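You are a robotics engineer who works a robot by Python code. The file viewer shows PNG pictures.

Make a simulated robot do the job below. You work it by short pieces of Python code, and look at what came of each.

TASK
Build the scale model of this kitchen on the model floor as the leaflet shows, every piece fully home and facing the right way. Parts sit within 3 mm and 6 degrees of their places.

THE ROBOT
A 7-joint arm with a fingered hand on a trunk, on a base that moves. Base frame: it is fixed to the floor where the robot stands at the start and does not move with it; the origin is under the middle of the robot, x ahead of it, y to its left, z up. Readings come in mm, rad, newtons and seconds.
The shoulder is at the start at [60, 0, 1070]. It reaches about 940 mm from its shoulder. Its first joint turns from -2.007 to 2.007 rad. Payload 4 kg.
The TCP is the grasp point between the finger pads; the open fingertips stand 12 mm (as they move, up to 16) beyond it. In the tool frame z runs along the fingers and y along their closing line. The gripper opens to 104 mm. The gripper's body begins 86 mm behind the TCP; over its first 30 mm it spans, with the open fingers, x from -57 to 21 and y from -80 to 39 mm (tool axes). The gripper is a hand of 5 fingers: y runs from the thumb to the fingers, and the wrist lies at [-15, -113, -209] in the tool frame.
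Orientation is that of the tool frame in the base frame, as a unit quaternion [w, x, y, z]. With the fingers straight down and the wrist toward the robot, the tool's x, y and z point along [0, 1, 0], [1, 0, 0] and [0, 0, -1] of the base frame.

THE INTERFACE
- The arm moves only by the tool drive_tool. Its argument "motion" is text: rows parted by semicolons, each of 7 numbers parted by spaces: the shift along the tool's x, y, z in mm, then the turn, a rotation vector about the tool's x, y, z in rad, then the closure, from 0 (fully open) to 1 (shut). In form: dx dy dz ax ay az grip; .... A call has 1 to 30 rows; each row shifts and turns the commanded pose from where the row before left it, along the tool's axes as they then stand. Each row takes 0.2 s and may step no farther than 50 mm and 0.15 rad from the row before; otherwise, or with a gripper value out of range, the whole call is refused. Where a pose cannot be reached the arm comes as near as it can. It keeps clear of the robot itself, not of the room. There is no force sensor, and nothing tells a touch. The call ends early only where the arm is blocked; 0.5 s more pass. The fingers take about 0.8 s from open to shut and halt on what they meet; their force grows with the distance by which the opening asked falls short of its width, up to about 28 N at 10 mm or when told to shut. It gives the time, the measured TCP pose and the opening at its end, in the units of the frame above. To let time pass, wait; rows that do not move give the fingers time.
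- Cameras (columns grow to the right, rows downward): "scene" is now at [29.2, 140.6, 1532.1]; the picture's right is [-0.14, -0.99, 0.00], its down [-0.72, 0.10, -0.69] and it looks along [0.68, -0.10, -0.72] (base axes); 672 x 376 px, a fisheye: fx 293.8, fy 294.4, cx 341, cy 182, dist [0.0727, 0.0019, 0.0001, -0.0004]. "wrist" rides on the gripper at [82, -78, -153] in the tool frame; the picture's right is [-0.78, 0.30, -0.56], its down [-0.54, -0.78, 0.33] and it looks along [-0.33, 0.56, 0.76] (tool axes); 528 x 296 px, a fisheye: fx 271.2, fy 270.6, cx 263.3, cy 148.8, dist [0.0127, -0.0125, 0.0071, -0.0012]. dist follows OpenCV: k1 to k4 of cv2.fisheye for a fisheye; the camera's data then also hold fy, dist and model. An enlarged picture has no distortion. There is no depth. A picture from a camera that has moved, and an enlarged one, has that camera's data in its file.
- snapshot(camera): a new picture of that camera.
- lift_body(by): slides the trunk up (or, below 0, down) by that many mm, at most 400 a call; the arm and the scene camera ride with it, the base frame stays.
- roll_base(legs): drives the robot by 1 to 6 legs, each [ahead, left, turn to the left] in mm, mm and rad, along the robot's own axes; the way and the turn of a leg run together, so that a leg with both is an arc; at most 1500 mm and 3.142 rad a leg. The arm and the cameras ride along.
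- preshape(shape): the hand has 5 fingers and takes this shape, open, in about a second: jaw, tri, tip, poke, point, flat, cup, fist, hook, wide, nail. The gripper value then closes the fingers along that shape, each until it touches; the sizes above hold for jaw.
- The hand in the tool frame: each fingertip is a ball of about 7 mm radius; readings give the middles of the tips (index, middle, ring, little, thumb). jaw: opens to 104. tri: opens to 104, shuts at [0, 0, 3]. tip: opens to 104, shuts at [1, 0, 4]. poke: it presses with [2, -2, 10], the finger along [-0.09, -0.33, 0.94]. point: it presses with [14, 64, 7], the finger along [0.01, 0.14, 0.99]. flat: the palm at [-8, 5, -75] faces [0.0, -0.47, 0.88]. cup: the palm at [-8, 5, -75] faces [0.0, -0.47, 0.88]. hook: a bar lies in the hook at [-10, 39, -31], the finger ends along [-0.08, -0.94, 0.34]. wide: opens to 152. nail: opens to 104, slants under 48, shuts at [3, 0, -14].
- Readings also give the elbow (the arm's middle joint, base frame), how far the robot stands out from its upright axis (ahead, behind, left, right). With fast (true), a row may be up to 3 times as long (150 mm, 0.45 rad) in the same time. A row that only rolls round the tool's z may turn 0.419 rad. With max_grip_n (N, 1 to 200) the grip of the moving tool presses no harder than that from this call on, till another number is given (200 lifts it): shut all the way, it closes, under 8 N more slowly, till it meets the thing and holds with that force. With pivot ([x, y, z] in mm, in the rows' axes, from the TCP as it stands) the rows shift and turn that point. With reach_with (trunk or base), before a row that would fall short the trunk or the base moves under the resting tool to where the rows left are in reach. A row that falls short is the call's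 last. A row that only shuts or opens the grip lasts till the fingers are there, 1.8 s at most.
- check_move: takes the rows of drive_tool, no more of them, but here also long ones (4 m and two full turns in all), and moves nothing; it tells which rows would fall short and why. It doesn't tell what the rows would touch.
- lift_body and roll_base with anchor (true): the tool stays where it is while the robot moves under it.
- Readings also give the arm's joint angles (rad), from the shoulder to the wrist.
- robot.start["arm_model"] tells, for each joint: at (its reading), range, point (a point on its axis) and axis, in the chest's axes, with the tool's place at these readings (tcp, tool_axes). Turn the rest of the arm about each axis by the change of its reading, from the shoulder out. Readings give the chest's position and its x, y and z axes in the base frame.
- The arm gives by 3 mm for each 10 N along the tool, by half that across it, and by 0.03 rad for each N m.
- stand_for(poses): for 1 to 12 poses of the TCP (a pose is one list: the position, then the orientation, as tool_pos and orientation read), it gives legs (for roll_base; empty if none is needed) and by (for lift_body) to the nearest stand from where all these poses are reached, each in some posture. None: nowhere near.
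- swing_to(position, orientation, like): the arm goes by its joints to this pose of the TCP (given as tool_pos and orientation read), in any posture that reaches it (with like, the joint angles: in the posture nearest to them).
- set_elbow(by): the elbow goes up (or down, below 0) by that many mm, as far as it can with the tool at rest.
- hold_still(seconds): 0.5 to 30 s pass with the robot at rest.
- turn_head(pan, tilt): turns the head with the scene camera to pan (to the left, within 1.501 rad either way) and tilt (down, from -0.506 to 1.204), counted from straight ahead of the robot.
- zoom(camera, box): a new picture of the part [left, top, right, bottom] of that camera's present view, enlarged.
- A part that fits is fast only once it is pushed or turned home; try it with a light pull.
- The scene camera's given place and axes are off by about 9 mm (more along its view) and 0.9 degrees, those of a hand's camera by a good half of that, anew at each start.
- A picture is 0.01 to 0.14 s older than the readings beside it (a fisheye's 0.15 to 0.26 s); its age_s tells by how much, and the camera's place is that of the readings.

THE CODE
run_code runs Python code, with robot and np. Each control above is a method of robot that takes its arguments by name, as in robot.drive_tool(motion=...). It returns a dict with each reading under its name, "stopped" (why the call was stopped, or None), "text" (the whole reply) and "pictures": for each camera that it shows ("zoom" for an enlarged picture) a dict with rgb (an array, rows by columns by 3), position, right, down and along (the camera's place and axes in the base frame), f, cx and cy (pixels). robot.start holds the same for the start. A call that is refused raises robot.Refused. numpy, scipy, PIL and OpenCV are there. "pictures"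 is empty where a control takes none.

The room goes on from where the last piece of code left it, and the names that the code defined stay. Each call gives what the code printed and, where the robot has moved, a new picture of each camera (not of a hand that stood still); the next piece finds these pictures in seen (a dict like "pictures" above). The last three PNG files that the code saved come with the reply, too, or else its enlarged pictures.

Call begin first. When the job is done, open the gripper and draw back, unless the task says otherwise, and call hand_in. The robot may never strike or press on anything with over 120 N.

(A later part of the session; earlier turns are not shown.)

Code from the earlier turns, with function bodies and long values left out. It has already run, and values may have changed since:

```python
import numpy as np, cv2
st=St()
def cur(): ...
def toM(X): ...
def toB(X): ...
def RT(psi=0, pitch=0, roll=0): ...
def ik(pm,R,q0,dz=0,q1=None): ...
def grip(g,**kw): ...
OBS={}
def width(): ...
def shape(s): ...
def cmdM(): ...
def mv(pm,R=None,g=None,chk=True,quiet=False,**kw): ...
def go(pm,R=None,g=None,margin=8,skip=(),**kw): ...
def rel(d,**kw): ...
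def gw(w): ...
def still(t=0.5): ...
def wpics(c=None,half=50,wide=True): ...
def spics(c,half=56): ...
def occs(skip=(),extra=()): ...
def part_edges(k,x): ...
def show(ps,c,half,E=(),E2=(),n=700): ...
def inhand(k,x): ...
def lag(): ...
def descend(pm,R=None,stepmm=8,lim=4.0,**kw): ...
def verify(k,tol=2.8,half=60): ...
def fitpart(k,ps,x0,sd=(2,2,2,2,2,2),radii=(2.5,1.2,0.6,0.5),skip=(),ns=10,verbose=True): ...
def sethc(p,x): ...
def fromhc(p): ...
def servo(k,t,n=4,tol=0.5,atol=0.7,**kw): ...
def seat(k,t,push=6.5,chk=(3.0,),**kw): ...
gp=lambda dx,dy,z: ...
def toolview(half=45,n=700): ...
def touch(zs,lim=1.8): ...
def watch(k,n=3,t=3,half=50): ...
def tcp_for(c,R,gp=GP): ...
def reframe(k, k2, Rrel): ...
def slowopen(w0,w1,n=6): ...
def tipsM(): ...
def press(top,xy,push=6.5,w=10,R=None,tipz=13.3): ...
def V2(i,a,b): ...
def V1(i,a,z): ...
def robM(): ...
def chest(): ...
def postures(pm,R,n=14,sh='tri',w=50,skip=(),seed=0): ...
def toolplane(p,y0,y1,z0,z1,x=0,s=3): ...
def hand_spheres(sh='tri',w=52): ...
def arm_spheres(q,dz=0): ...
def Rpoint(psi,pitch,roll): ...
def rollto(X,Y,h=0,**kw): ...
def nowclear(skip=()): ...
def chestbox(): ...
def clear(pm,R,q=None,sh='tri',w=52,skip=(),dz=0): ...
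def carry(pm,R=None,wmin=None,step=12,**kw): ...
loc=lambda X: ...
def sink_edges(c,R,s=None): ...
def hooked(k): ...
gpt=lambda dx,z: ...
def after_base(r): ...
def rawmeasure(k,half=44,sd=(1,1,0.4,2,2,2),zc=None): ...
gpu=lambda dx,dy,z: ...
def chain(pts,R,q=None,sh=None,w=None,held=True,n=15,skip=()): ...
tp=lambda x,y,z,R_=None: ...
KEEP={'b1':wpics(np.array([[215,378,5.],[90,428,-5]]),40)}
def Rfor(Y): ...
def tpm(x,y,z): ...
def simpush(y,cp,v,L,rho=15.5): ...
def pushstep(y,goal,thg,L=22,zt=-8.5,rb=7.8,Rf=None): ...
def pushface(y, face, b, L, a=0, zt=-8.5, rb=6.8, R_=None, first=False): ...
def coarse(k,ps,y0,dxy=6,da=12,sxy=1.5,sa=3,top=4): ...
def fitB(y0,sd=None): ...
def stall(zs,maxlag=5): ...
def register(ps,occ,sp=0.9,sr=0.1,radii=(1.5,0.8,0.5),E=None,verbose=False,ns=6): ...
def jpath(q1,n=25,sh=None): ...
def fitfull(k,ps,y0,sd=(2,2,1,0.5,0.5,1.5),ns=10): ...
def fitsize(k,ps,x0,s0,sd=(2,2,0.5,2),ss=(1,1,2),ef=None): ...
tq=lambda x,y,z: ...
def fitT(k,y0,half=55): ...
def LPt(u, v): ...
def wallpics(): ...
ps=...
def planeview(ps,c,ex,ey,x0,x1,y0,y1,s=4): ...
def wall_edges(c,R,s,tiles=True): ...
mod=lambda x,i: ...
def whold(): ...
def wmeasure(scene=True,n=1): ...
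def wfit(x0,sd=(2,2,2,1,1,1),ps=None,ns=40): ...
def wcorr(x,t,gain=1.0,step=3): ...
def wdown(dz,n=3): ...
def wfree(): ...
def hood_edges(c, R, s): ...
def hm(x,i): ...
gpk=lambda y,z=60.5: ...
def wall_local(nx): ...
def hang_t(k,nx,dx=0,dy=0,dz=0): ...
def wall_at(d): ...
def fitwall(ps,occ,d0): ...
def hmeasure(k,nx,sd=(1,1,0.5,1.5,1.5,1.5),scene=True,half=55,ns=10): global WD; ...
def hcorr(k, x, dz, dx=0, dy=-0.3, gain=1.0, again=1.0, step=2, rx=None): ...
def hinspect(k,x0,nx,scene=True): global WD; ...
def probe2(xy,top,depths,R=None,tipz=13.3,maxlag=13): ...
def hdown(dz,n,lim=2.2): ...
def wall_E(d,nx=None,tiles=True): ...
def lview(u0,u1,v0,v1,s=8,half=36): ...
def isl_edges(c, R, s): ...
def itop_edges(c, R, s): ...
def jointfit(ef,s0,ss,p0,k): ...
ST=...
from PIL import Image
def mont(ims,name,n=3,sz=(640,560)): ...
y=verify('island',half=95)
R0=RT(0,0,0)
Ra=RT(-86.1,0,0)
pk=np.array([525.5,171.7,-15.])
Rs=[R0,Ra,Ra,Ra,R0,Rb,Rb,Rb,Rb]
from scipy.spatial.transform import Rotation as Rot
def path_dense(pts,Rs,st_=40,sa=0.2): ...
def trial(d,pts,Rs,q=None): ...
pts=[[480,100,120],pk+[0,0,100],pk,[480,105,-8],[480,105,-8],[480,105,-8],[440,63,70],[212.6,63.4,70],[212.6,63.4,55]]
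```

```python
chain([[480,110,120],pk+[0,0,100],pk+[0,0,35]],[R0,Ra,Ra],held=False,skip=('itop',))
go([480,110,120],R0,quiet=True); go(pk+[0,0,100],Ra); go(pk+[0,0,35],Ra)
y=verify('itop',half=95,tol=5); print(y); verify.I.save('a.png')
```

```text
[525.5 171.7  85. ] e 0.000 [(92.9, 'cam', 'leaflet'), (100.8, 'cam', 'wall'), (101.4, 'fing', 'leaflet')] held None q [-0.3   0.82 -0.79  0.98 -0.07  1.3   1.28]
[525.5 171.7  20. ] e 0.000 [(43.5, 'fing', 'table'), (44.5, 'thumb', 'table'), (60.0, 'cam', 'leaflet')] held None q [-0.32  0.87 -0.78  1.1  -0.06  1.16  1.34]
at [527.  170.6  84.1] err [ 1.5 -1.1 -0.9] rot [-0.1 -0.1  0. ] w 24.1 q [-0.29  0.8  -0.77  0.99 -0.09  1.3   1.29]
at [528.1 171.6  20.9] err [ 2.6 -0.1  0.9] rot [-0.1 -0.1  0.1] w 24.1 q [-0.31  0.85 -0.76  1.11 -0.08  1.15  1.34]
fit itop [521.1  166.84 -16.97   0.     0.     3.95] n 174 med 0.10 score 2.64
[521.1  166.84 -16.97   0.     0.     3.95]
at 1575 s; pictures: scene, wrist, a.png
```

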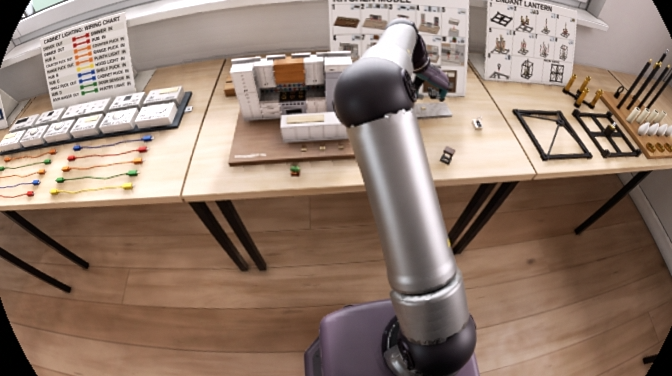

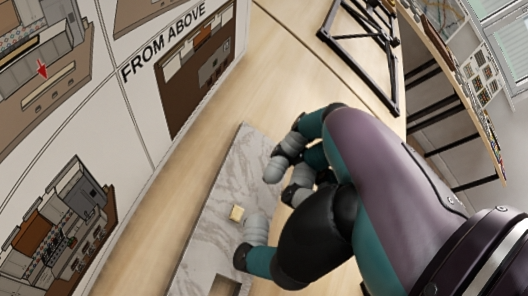

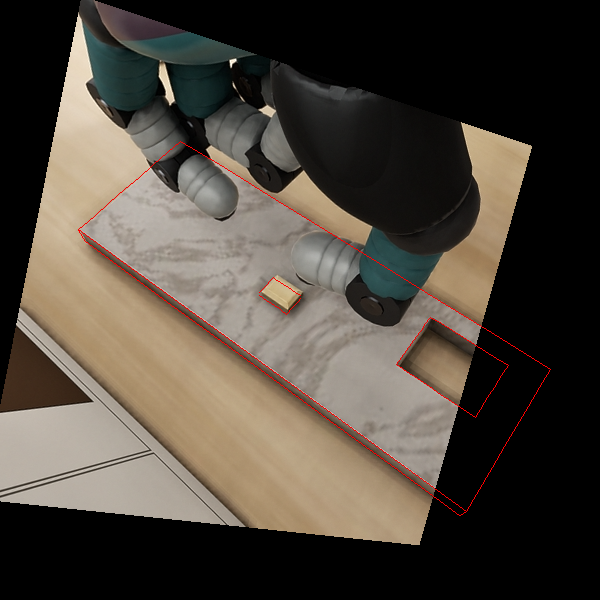

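```python
def R6y(a): return Rot.from_euler('z',a,degrees=True).as_matrix()
pc=y[:3]+R6y(y[5])@np.array([4.93,4.6,8.7+2])
ps=wpics(pc,18,wide=False)+wpics(toM(cur()[0])+[0,0,10],35,wide=False)
print(len(ps),pc)
E=part_edges('itop',y)
mont([show(ps,pc,14,E,n=640),show(ps,toM(cur()[0])+[0,0,10],32,n=640), Image.fromarray(ps[-1]['rgb'])],'a.png',sz=(640,640))
KEEP['peg1']=ps
```

```text
2 [525.7  171.77  -6.27]
at 1575 s; pictures: a.png
```

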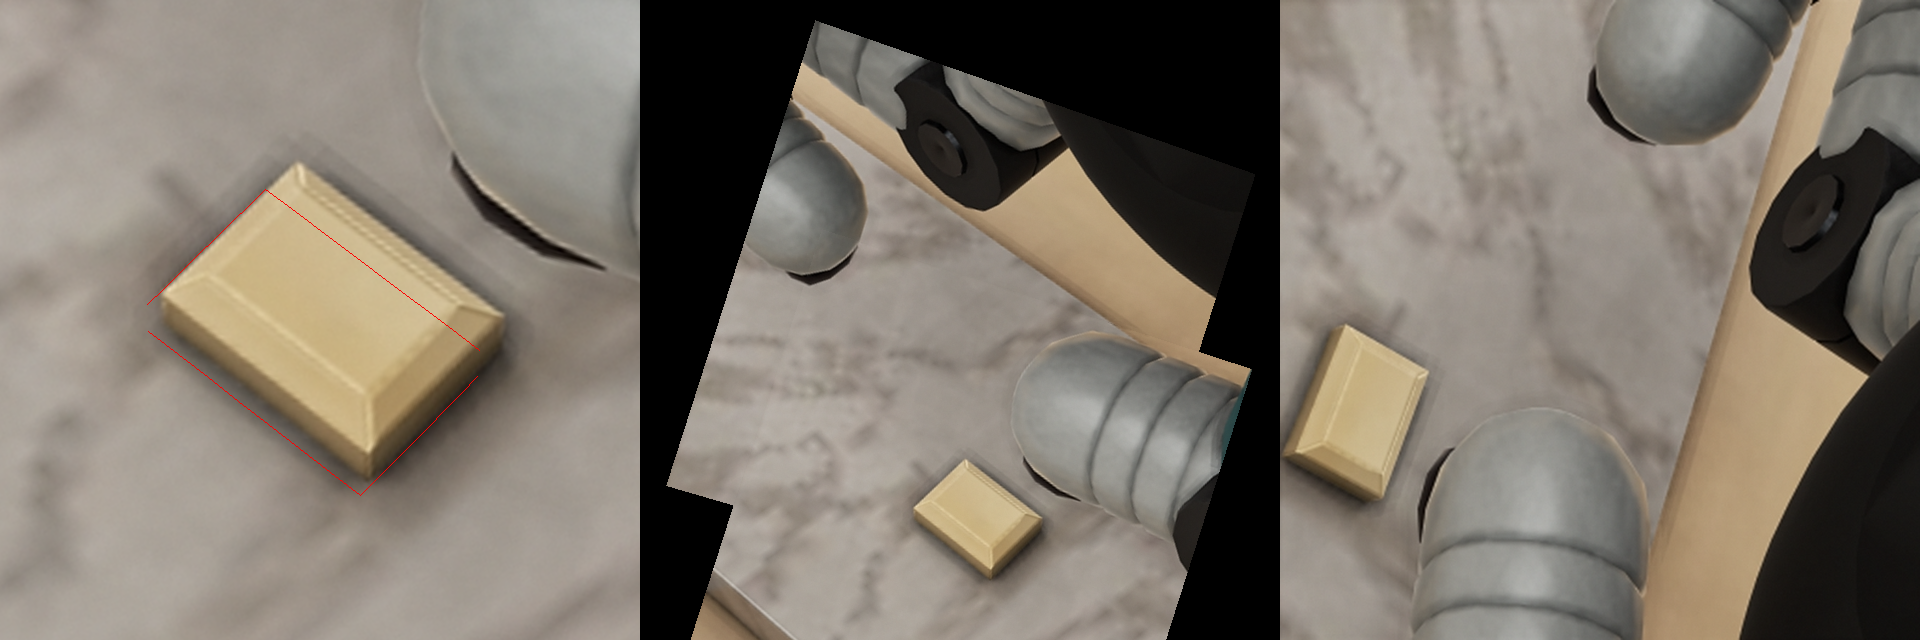

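```python
p=ps[0]; print({k:(v if k!='rgb' else v.shape) for k,v in p.items() if k!='sph'})
Image.fromarray(p['rgb']).resize((1056,1056),Image.LANCZOS).save('a.png')
print(itop_edges(np.zeros(3),np.eye(3),ST)[:3], len(itop_edges(np.zeros(3),np.eye(3),ST)))
for e in itop_edges(np.zeros(3),np.eye(3),ST): print([np.round(a,1) if hasattr(a,'shape') else a for a in e])
```

```text
{'position': array([ 904.51, -243.01,  913.17]), 'right': array([-0.65, -0.53,  0.55]), 'down': array([-0.75,  0.57, -0.33]), 'along': array([-0.14, -0.63, -0.76]), 'f': 1969.7, 'cx': 468.9, 'cy': -217.0, 'age_s': 0.208, 'rgb': (528, 528, 3), 'fixed': True}
[(array([-85.74, -28.98,   0.  ]), array([ 85.74, -28.98,   0.  ]), array([-0., -0., -1.]), array([-0., -1., -0.]), 'bF'), (array([-85.74,  28.98,   0.  ]), array([85.74, 28.98,  0.  ]), array([-0., -0., -1.]), array([0., 1., 0.]), 'bB'), (array([-85.74, -28.98,   0.  ]), array([-85.74,  28.98,   0.  ]), array([-0., -0., -1.]), array([-1., -0., -0.]), 'bL')] 24
[array([-85.7, -29. ,   0. ]), array([ 85.7, -29. ,   0. ]), array([-0., -0., -1.]), array([-0., -1., -0.]), 'bF']
[array([-85.7,  29. ,   0. ]), array([85.7, 29. ,  0. ]), array([-0., -0., -1.]), array([0., 1., 0.]), 'bB']
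[array([-85.7, -29. ,   0. ]), array([-85.7,  29. ,   0. ]), array([-0., -0., -1.]), array([-1., -0., -0.]), 'bL']
[array([ 85.7, -29. ,   0. ]), array([85.7, 29. ,  0. ]), array([-0., -0., -1.]), array([1., 0., 0.]), 'bR']
[array([-85.7, -29. ,   8.2]), array([ 85.7, -29. ,   8.2]), array([0., 0., 1.]), array([-0., -1., -0.]), 'tF']
[array([-85.7,  29. ,   8.2]), array([85.7, 29. ,  8.2]), array([0., 0., 1.]), array([0., 1., 0.]), 'tB']
[array([-85.7, -29. ,   8.2]), array([-85.7,  29. ,   8.2]), array([0., 0., 1.]), array([-1., -0., -0.]), 'tL']
[array([ 85.7, -29. ,   8.2]), array([85.7, 29. ,  8.2]), array([0., 0., 1.]), array([1., 0., 0.]), 'tR']
[array([-85.7, -29. ,   0. ]), array([-85.7, -29. ,   8.2]), array([-1., -0., -0.]), array([-0., -1., -0.]), 'vFL']
[array([-85.7,  29. ,   0. ]), array([-85.7,  29. ,   8.2]), array([-1., -0., -0.]), array([0., 1., 0.]), 'vBL']
[array([ 85.7, -29. ,   0. ]), array([ 85.7, -29. ,   8.2]), array([1., 0., 0.]), array([-0., -1., -0.]), 'vFR']
[array([85.7, 29. ,  0. ]), array([85.7, 29. ,  8.2]), array([1., 0., 0.]), array([0., 1., 0.]), 'vBR']
[array([-73.5, -21.3,   8.2]), array([-42.8, -21.3,   8.2]), array([0., 0., 1.]), array([0., 1., 0.]), 'h']
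[array([-73.5,   1.5,   8.2]), array([-42.8,   1.5,   8.2]), array([0., 0., 1.]), array([-0., -1., -0.]), 'h']
[array([-73.5, -21.3,   8.2]), array([-73.5,   1.5,   8.2]), array([0., 0., 1.]), array([1., 0., 0.]), 'h']
[array([-42.8, -21.3,   8.2]), array([-42.8,   1.5,   8.2]), array([0., 0., 1.]), array([-1., -0., -0.]), 'h']
[array([-1.3,  1.1,  8.2]), array([11.1,  1.1,  8.2]), array([-0., -1., -0.]), array([-0., -1., -0.]), 'bF']
[array([-1.3,  9. ,  8.2]), array([11.1,  9. ,  8.2]), array([0., 1., 0.]), array([0., 1., 0.]), 'bB']
[array([-1.3,  1.1,  8.2]), array([-1.3,  9. ,  8.2]), array([-1., -0., -0.]), array([-1., -0., -0.]), 'bL']
[array([11.1,  1.1,  8.2]), array([11.1,  9. ,  8.2]), array([1., 0., 0.]), array([1., 0., 0.]), 'bR']
[array([-1.3,  1.1, 10.6]), array([11.1,  1.1, 10.6]), array([0., 1., 0.]), array([0., 1., 0.]), 'tF']
[array([-1.3,  9. , 10.6]), array([11.1,  9. , 10.6]), array([-0., -1., -0.]), array([-0., -1., -0.]), 'tB']
[array([-1.3,  1.1, 10.6]), array([-1.3,  9. , 10.6]), array([1., 0., 0.]), array([1., 0., 0.]), 'tL']
[array([11.1,  1.1, 10.6]), array([11.1,  9. , 10.6]), array([-1., -0., -0.]), array([-1., -0., -0.]), 'tR']
at 1575 s; pictures: a.png
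```

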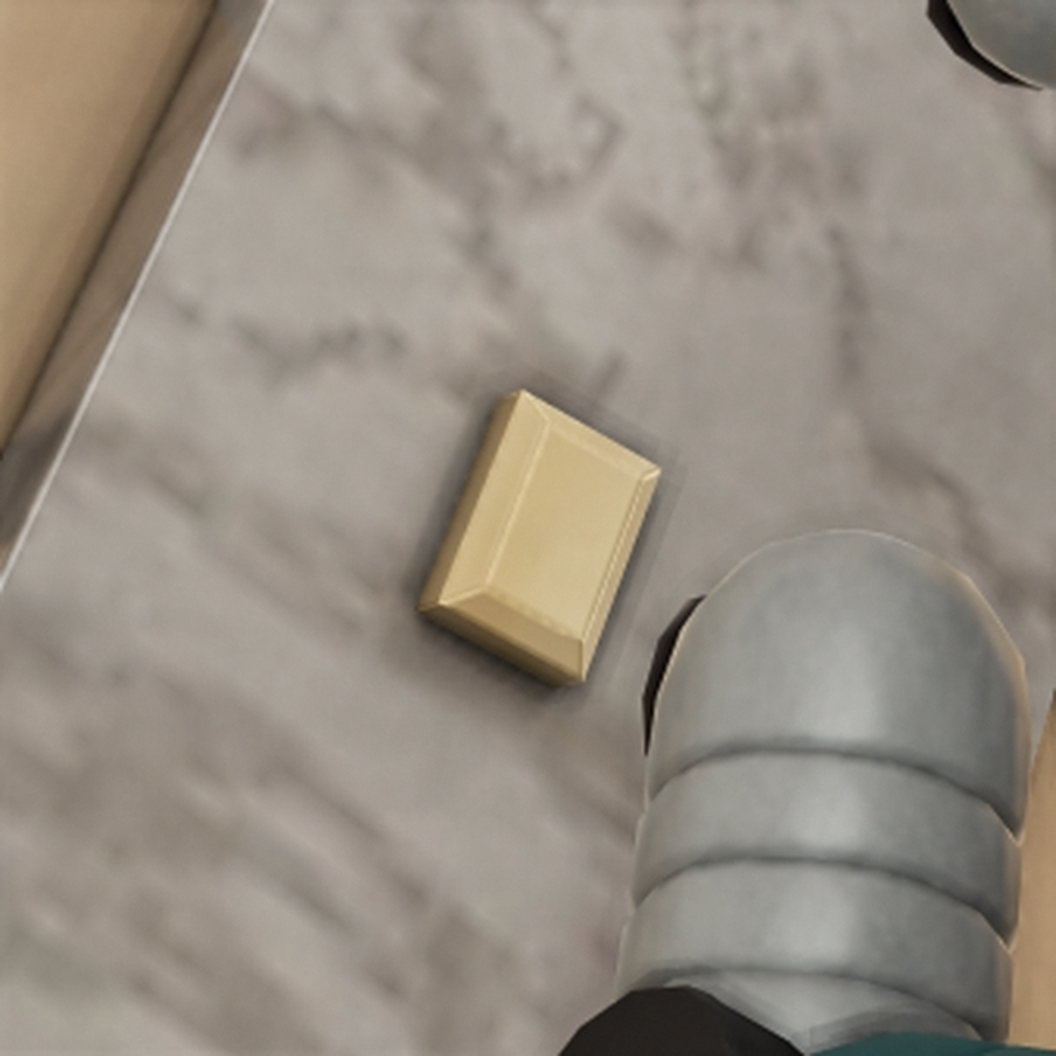

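```python
from scipy.optimize import least_squares
def prj(p,Xm):
    X=toB(np.array(Xm,float))-p['position']
    return np.array([p['cx']+p['f']*(X@p['right'])/(X@p['along']), p['cy']+p['f']*(X@p['down'])/(X@p['along'])])
z0=y[2]+8.3
# which signs: find by trial
def pegpts(v):
    cx,cy,w,d,h1,h2,ch=v; Rz=R6y(y[5]); o_=np.array([cx,cy,z0])
    S=[(1,1),(1,-1),(-1,-1),(-1,1)]
    mid=[o_+Rz@np.array([s[0]*w/2,s[1]*d/2,h1]) for s in S]
    top=[o_+Rz@np.array([s[0]*(w/2-ch),s[1]*(d/2-ch),h2]) for s in S]
    bot=[o_+Rz@np.array([s[0]*w/2,s[1]*d/2,0]) for s in (S[0],S[3],S[2])]
    return mid+top+bot
obs=np.array([(522,390),(660,470),(583,682),(436,607),(550,422),(645,478),(581,640),(487,588),(500,402),(417,613),(562,686)])/2-0.25
s=least_squares(lambda v:(np.array([prj(p,X) for X in pegpts(v)])-obs).ravel(),[525.7,171.7,12,9,2.5,4,1.4])
print(s.x,np.abs(s.fun).max())
print(R6y(y[5]).T@(np.r_[s.x[:2],0]-y[:3]))
```

```text
[525.77 170.78  12.04   8.95   2.31   3.92   1.43] 1.3947988319428077
[ 4.93  3.62 16.97]
at 1575 s; pictures: none, as the robot has not moved
```

```python
ST=np.array([171.48,57.95,8.4,-58.19,-9.93,30.71,22.79,4.93,4.0,12.04,8.95])
pegc=np.array([525.75,170.5,0])
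Ra=RT(y[5]-90,0,0)
pgn=tcp_for(pegc,Ra,gp=np.array([2.9,-0.6,0]))
print(pgn)
descend(np.r_[pgn[:2],-4],Ra,lim=4)
still(); l=lag(); print(l)
# take out the sideways lag
mv(np.r_[pgn[:2]-l[:2],-6],Ra,quiet=True,step=3); still(); print(toM(cur()[0])-pgn)
ps=wpics(toM(cur()[0])+[0,0,2],30,wide=False)
stall([-9,-11,-12,-13,-14,-15],maxlag=3.0)
print(toM(cur()[0])-pgn,lag())
ps2=wpics(toM(cur()[0])+[0,0,6],26,wide=False)
mont([Image.fromarray(ps[0]['rgb']),Image.fromarray(ps2[0]['rgb'])],'a.png',n=2,sz=(800,800))
```

```text
[526.55 167.65   0.  ]
down at [526.84 167.78  -4.37] lag [ 0.3   0.13 -0.37]
[ 0.39  0.11 -0.47]
[ 0.3   0.54 -7.17]
z -9.0 meas -9.1 | z -11.0 meas -10.3 | z -12.0 meas -12.8 | z -13.0 meas -13.3 | z -14.0 meas -15.3 | z -15.0 meas -14.7 | 
[ -0.34  -0.73 -14.67] [ 0.05 -0.63  0.33]
at 1584 s; pictures: scene, wrist, a.png
```

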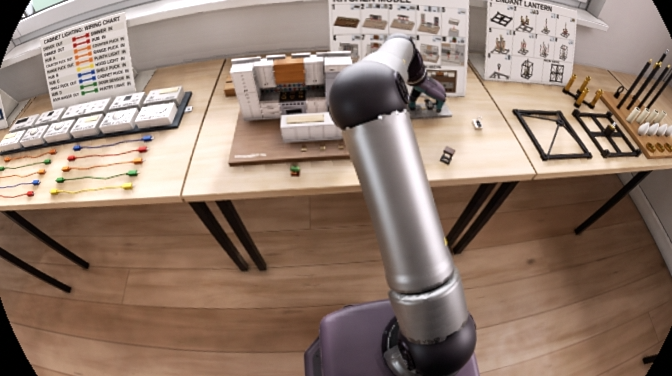

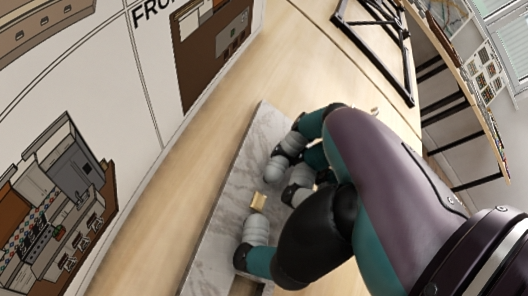

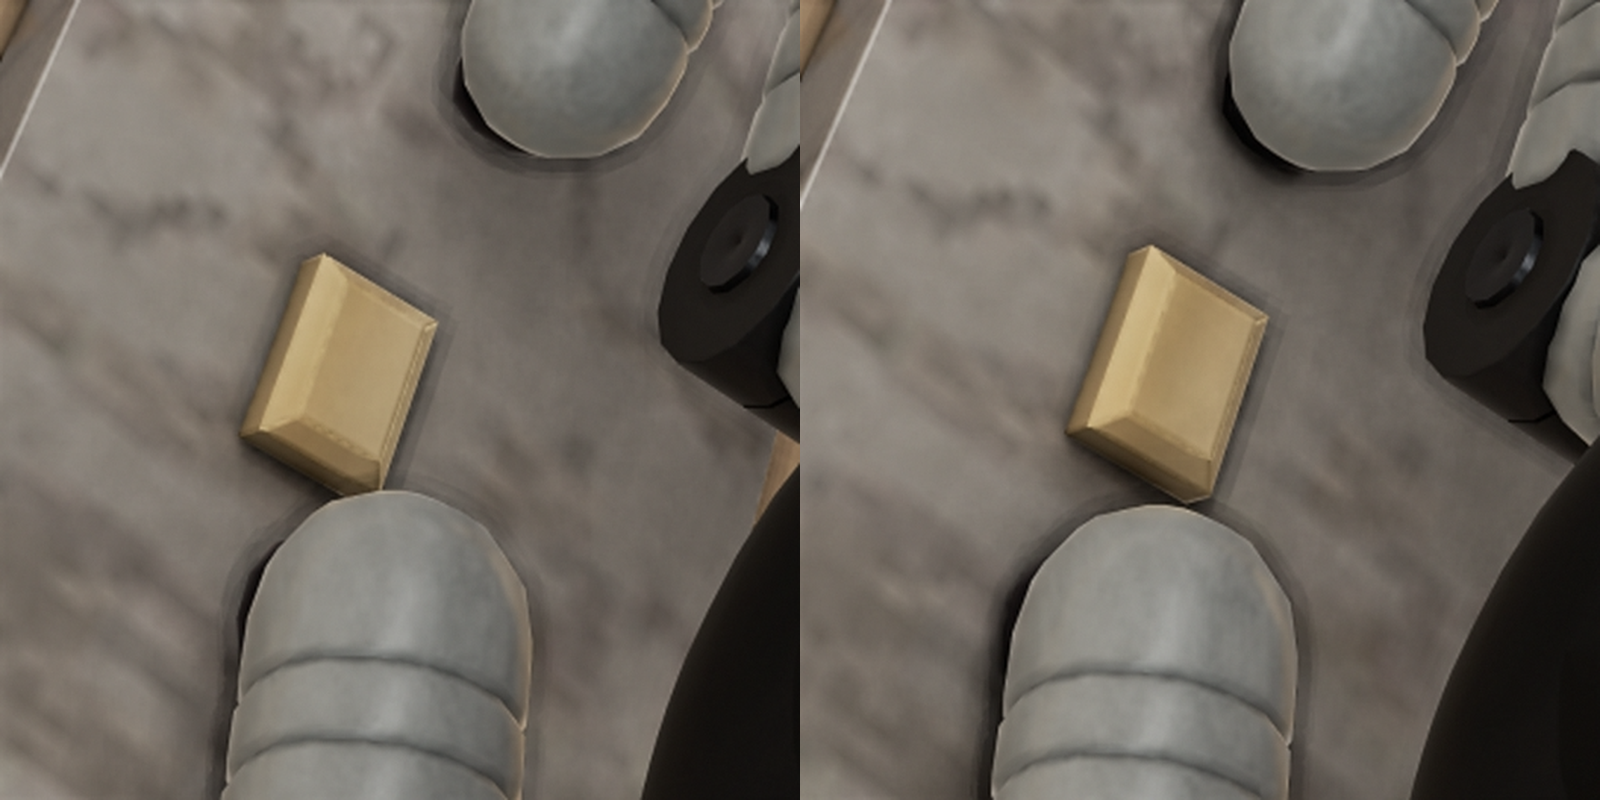

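```python
stall([-16,-17,-18,-19],maxlag=1.8)
print(toM(cur()[0])-pgn,lag(),st.r['fingertips'])
ps2=wpics(toM(cur()[0])+[0,0,6],26,wide=False)
mont([Image.fromarray(ps2[0]['rgb'])],'a.png',n=1,sz=(800,800))
```

```text
z -16.0 meas -14.6 | z -17.0 meas -14.7 | 
[ -0.41  -0.61 -14.67] [-0.02 -0.5   2.33] [[2.4, 18.8, -13.9], [-9.7, -3.6, -47.2], [-25.0, -7.0, -55.3], [-37.2, -7.9, -61.9], [2.8, -20.2, -14.8]]
at 1585 s; pictures: scene, wrist, a.png
```

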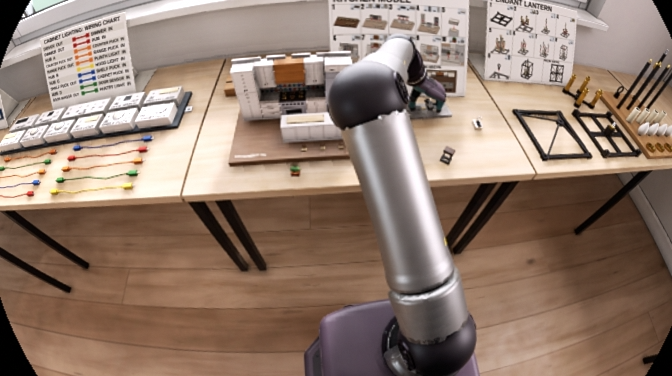

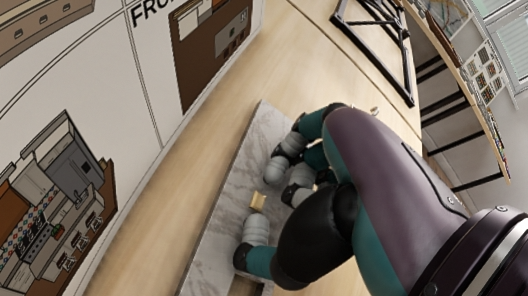

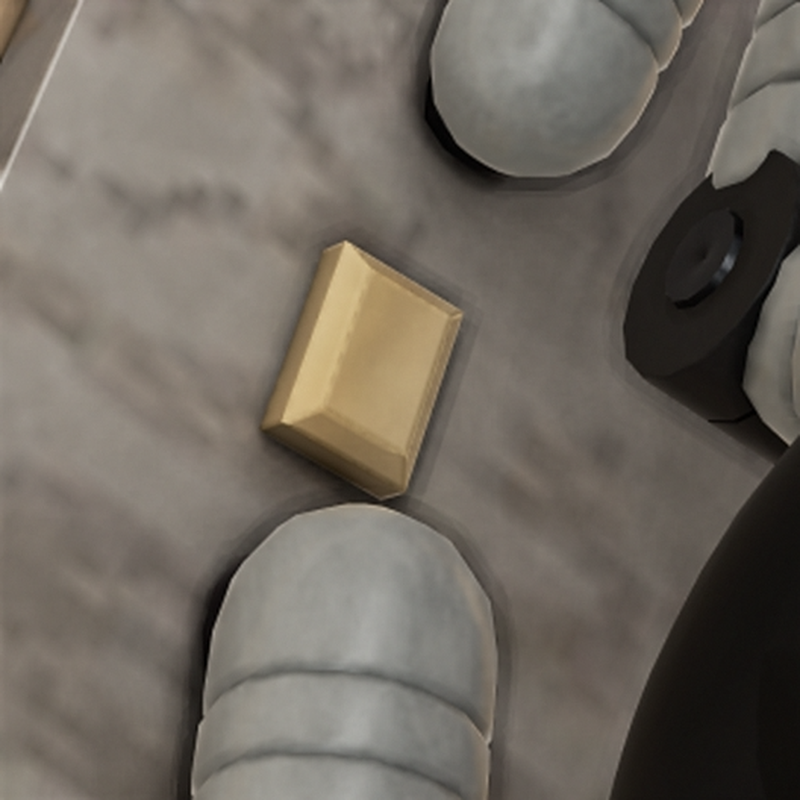

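```python
mv(np.r_[cmdM()[:2],-16.2],Ra,quiet=True,chk=False,step=2)
grip(1.0,max_grip_n=5); still()
print(width(),st.r['fingertips'],lag())
ps2=wpics(toM(cur()[0])+[0,0,6],26,wide=False)
ps=wpics(y[:3]+[0,0,4],95,wide=False)
x0=fitpart('itop',ps,y,sd=(2,2,0.6,0.5,0.5,2))
sethc(x0) if False else None
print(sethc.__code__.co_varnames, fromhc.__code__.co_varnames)
mont([Image.fromarray(ps2[0]['rgb'])],'a.png',n=1,sz=(800,800))
```

```text
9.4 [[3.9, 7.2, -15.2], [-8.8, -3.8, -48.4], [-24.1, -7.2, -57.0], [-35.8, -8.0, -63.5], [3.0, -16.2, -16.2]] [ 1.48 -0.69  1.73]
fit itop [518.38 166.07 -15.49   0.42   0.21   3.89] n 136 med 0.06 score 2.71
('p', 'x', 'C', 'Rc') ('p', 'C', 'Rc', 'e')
at 1587 s; pictures: scene, wrist, a.png
```

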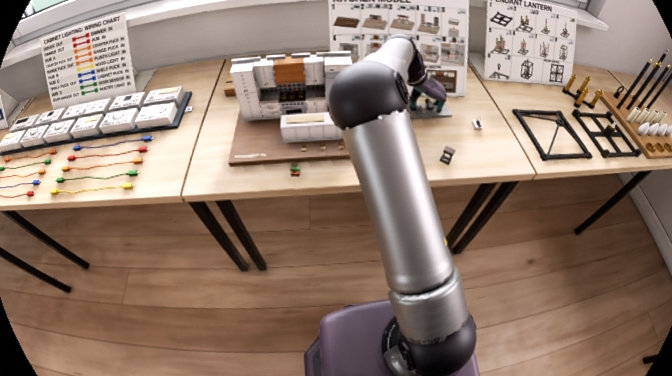

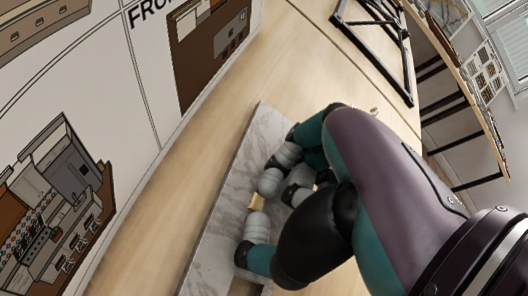

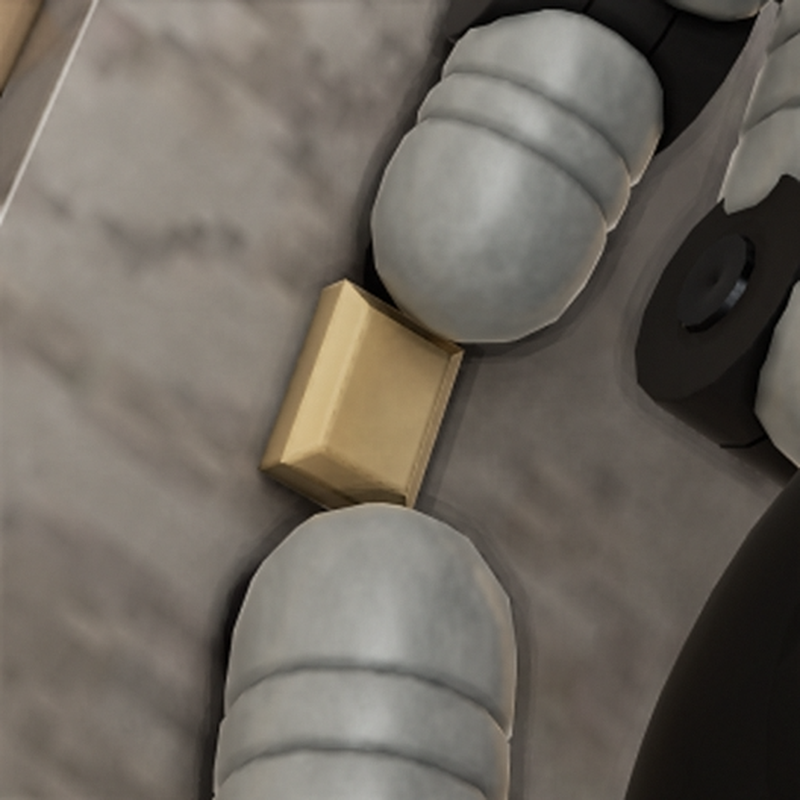

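```python
sethc(ps[0],x0); inhand('itop',x0); OBS.pop('itop',None)
for i in range(3):
    rel([0,0,2],quiet=True,chk=False,step=2); still(); print(width(),st.r['fingertips'][0],st.r['fingertips'][4],lag())
for i in range(3):
    x=rawmeasure('itop',half=95,sd=(2,2,2,3,3,3)); print(x,width()); still(4)
ps2=wpics(toM(cur()[0])+[0,0,6],26,wide=False)
mont([Image.fromarray(ps2[0]['rgb']),rawmeasure.I],'a.png',n=2,sz=(800,800))
```

```text
7.2 [3.9, 8.0, -14.5] [3.3, -15.1, -15.4] [ 1.07 -0.69  0.53]
7.2 [3.9, 8.0, -14.5] [3.3, -15.1, -15.4] [-0.09 -0.38 -0.87]
6.4 [3.6, 8.0, -12.4] [3.3, -15.1, -15.4] [ 1.03 -0.05 -1.97]
fit itop [516.96 168.64 -14.73  -2.28   0.32   2.12] n 139 med 0.14 score 2.32
[516.96 168.64 -14.73  -2.28   0.32   2.12] 6.4
fit itop [517.29 167.96 -15.86  -5.25  -0.31   3.14] n 119 med 0.17 score 1.79
[517.29 167.96 -15.86  -5.25  -0.31   3.14] 7.5
fit itop [516.57 168.21 -13.54  -3.82   1.     3.96] n 134 med 0.13 score 2.12
[516.57 168.21 -13.54  -3.82   1.     3.96] 7.5
at 1603 s; pictures: scene, wrist, a.png
```

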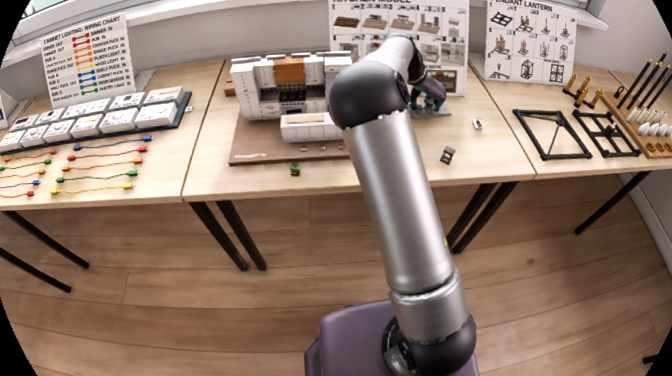

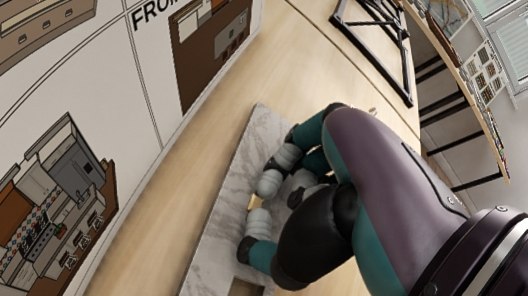

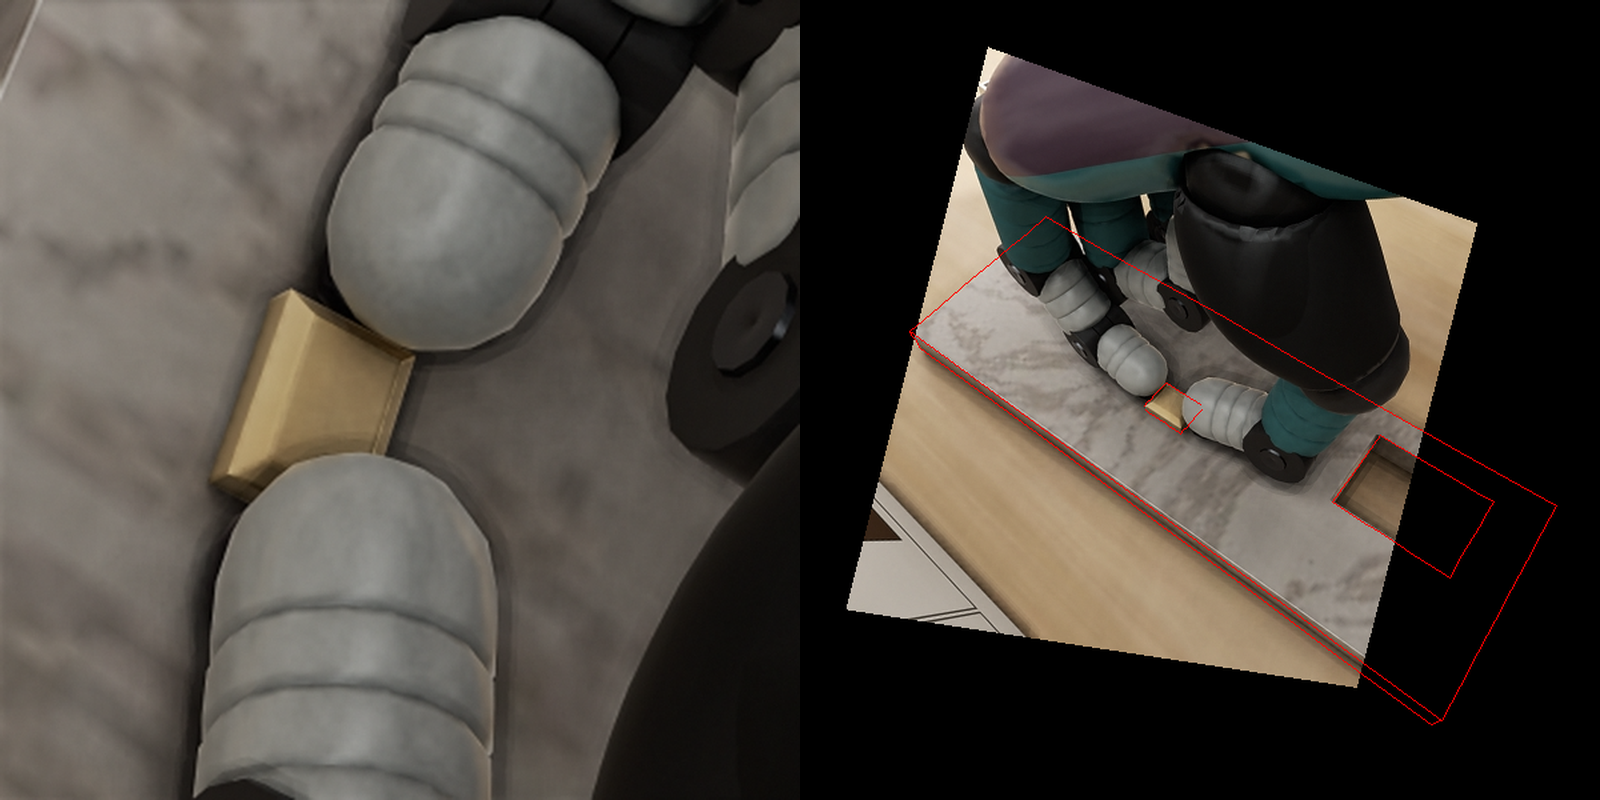

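```python
for i in range(2):
    rel([0,0,3.5],quiet=True,chk=False,step=2); still(); print(width(),st.r['fingertips'][0],st.r['fingertips'][4],lag())
for i in range(3):
    x=rawmeasure('itop',half=95,sd=(2,2,2,4,3,3)); print(x,width(),st.r['fingertips'][0],st.r['fingertips'][4]); still(4)
ps2=wpics(toM(cur()[0])+[0,0,6],26,wide=False)
pss=spics(x[:3],100)
mont([Image.fromarray(ps2[0]['rgb']),rawmeasure.I,Image.fromarray(pss[-1]['rgb'])],'a.png',n=3,sz=(640,640))
```

```text
6.6 [4.0, 6.8, -14.2] [1.8, -15.4, -13.9] [ 0.43 -1.14 -1.67]
6.3 [4.0, 6.8, -14.2] [1.0, -16.0, -14.1] [-0.03 -1.33 -1.87]
fit itop [517.32 166.05  -2.88  -5.59  -0.84   3.98] n 131 med 0.04 score 2.59
[517.32 166.05  -2.88  -5.59  -0.84   3.98] 6.3 [4.0, 6.8, -14.2] [1.0, -16.0, -14.1]
fit itop [517.35 166.12  -2.91  -5.53  -0.83   3.99] n 130 med 0.04 score 2.52
[517.35 166.12  -2.91  -5.53  -0.83   3.99] 6.3 [4.0, 6.8, -14.2] [1.0, -16.0, -14.1]
fit itop [516.1  167.28  -2.78  -6.29   2.76   0.6 ] n 124 med 0.24 score 1.64
[516.1  167.28  -2.78  -6.29   2.76   0.6 ] 3.3 [3.7, 6.3, -11.7] [2.7, -13.7, -13.6]
at 1617 s; pictures: scene, wrist, a.png
```

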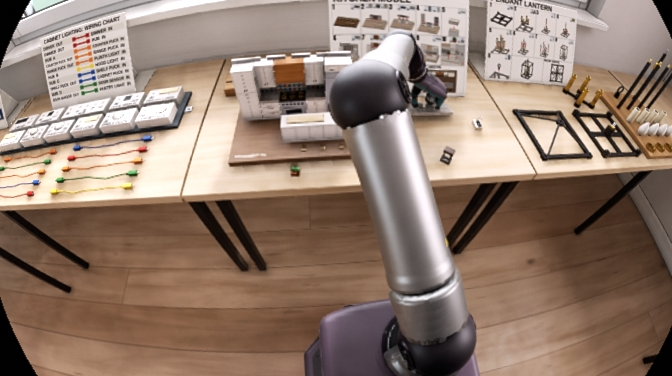

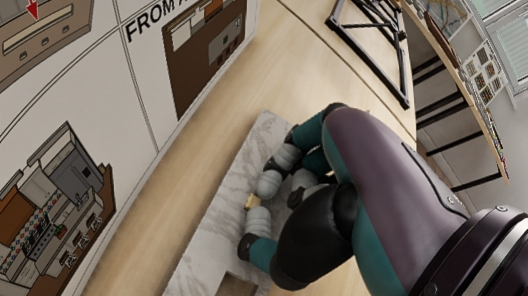

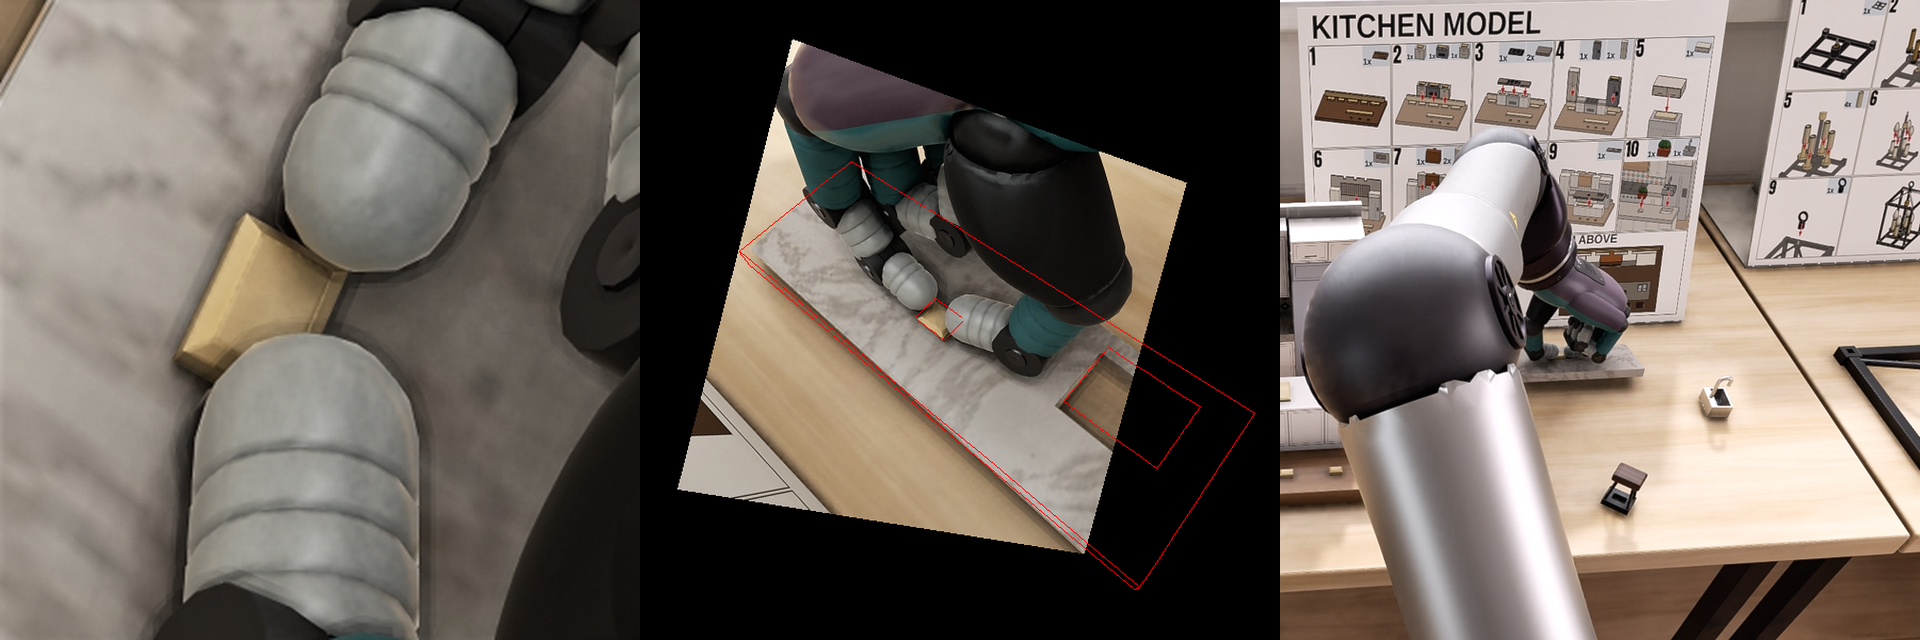

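```python
print(width(),toM(cur()[0]))
mv(np.r_[cmdM()[:2],-10],Ra,quiet=True,chk=False,step=4); print(width(),lag())
mv(np.r_[cmdM()[:2],-13.5],Ra,quiet=True,chk=False,step=2); still(); print(width(),lag(),st.r['fingertips'])
ps=wpics(y[:3]+[0,0,4],95,wide=False)
x=coarse('itop',ps,np.array([517,167,-16,0,0,3.]),dxy=5,da=10); print(x)
```

```text
3.2 [526.13 166.21  -5.07]
3.3 [ 0.53 -1.17 -2.17]
3.8 [ 1.82 -0.57  0.73] [[4.4, 8.2, -13.3], [-9.2, -3.1, -56.9], [-24.6, -5.5, -63.8], [-36.8, -6.5, -68.8], [2.7, -13.7, -13.6]]
[517.79 169.23 -16.     0.     0.    -0.02]
at 1619 s; pictures: scene, wrist, 4059_zoom.png
```

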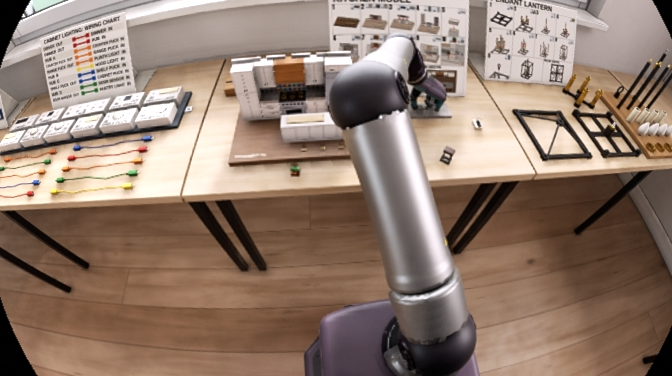

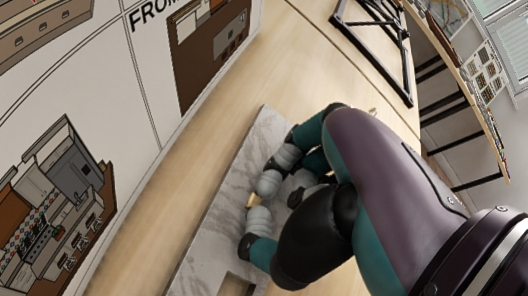

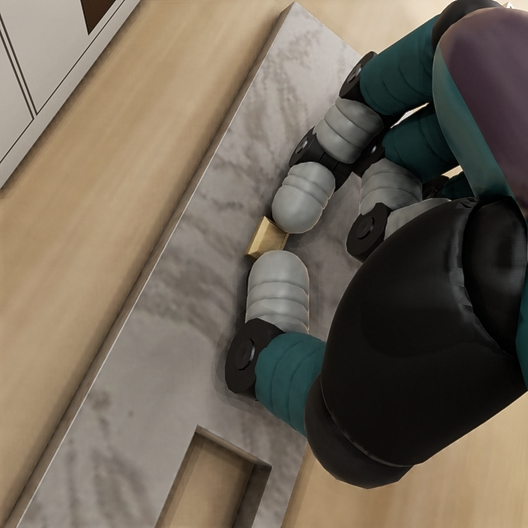

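```python
st.hold=None
slowopen(4,22,n=4)
rel([0,0,22],step=6,quiet=True)
def findtop(y0,dxy=5,da=9):
    still(); ps=wpics(y0[:3]+[0,0,4],95,wide=False)
    x=coarse('itop',ps,y0,dxy=dxy,da=da)
    x=fitpart('itop',ps,x,sd=(2,2,0.6,0.01,0.01,2))
    findtop.I=show(ps,x[:3],95,part_edges('itop',x),n=700)
    return x
y=findtop(np.array([517.8,169,-16.7,0,0,0.])); findtop.I.save('a.png')
def pegpinch(y,psi,py=3.4):
    R=RT(psi,0,0)
    c=y[:3]+R6y(y[5])@np.array([4.93,py,0]); c[2]=0
    p=tcp_for(c,R,gp=np.array([2.9,-1.2,0]))
    descend(np.r_[p[:2],-5],R,lim=4); still(); l=lag()
    mv(np.r_[p[:2]-l[:2],-8],R,quiet=True,step=3); still()
    for z in [-11,-13,-14.5,-15.5,-16.5,-17.5,-18.5]:
        mv(np.r_[cmdM()[:2],z],R,quiet=True,chk=False,step=2); l=lag()
        if z<-14 and l[2]>1.4: break
    print('at',toM(cur()[0])-np.r_[p[:2],0],'lag',lag())
    grip(1.0,max_grip_n=5); still()
    print(width(),st.r['fingertips'][0],st.r['fingertips'][4])
    return R
print(y)
```

```text
fit itop [519.85 168.27 -17.8   -0.01  -0.     0.16] n 177 med 0.09 score 2.67
[519.85 168.27 -17.8   -0.01  -0.     0.16]
at 1624 s; pictures: scene, wrist, a.png
```

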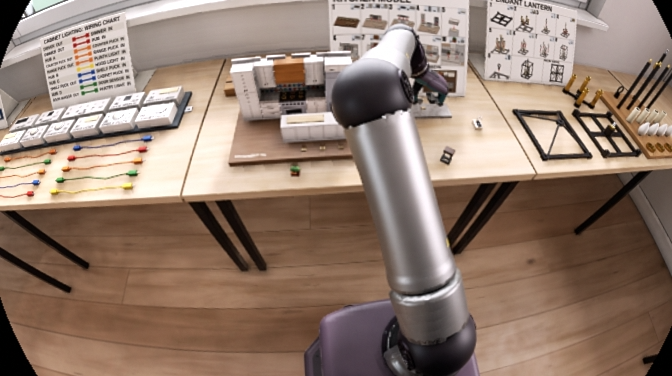

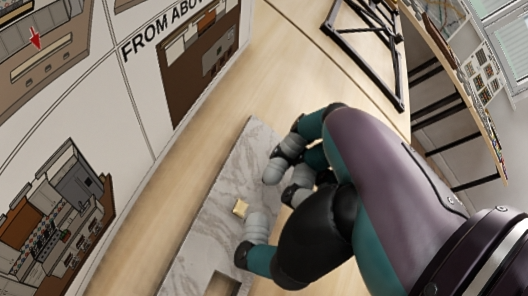

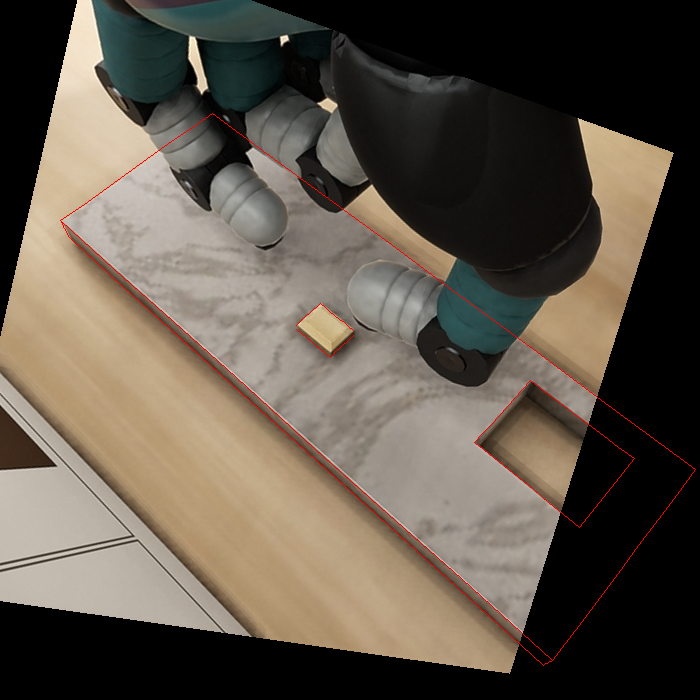

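```python
Ra=pegpinch(y,y[5]-90)
mv(np.r_[cmdM()[:2],-8.5],Ra,quiet=True,chk=False,step=4); print(width(),toM(cur()[0]))
pc_=np.array([490,108,0.]); NPP=np.array([2.9,-3,0])
def at(psi,z,c=pc_):
    R=RT(psi,0,0); p=tcp_for(c,R,gp=NPP); p[2]=z; return p,R
p,R=at(-90,-8.5); mv(p,R,step=15,quiet=True); print(width(),lag())
for a in (-45,0):
    p,R=at(a,-8.5); mv(p,R,step=15,astep=0.1,quiet=True); print(a,width(),lag())
mv(np.r_[cmdM()[:2],-13.5],R,quiet=True,chk=False,step=3); print(width(),lag())
```

```text
down at [526.51 168.49  -7.17] lag [ 0.53 -0.3  -2.17]
at [ -0.01   0.77 -13.57] lag [0.59 0.35 1.93]
9.4 [4.4, 9.1, -13.7] [3.9, -15.2, -16.3]
5.7 [525.65 169.13 -10.37]
4.9 [ 0.25 -1.52 -2.57]
-45 4.8 [ 0.99  0.08 -0.37]
0 4.8 [ 0.96 -0.34 -1.67]
4.8 [ 0.76 -0.29 -0.67]
at 1638 s; pictures: scene, wrist
```

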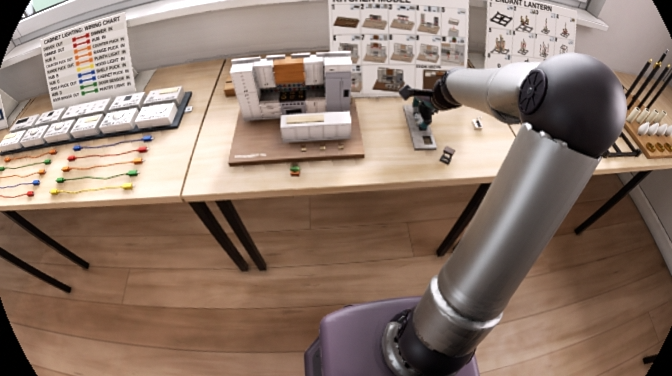

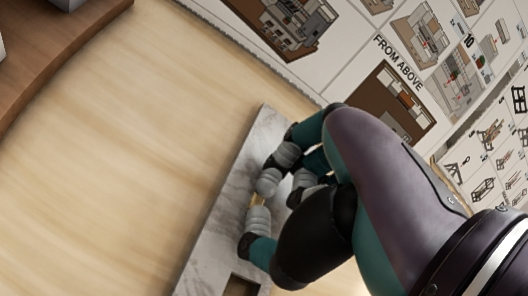

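```python
mv(np.r_[cmdM()[:2],-8.5],R,quiet=True,chk=False,step=3); print(width(),lag())
for a in (45,90):
    p,R=at(a,-8.5); mv(p,R,step=15,astep=0.1,quiet=True); print(a,width(),lag())
p,R=at(90,-8.5,np.array([440,72,0.])); mv(p,R,step=15,quiet=True); print(width(),lag())
mv(np.r_[cmdM()[:2],-14],R,quiet=True,chk=False,step=3); print(width(),lag())
slowopen(5,22,n=4)
rel([0,0,22],step=6,quiet=True)
y=findtop(np.array([445,76,-17,0,0,180.]),dxy=8,da=12); findtop.I.save('a.png'); print(y)
```

```text
4.8 [ 1.82  0.98 -1.17]
45 4.8 [ 2.01 -1.32 -1.47]
90 4.8 [ 0.92  0.38 -1.37]
4.8 [ 0.7  -0.85 -0.57]
4.8 [-0.17 -0.21  2.03]
fit itop [442.99  73.66 -17.75  -0.     0.   177.57] n 171 med 0.05 score 3.22
[442.99  73.66 -17.75  -0.     0.   177.57]
at 1651 s; pictures: scene, wrist, a.png
```

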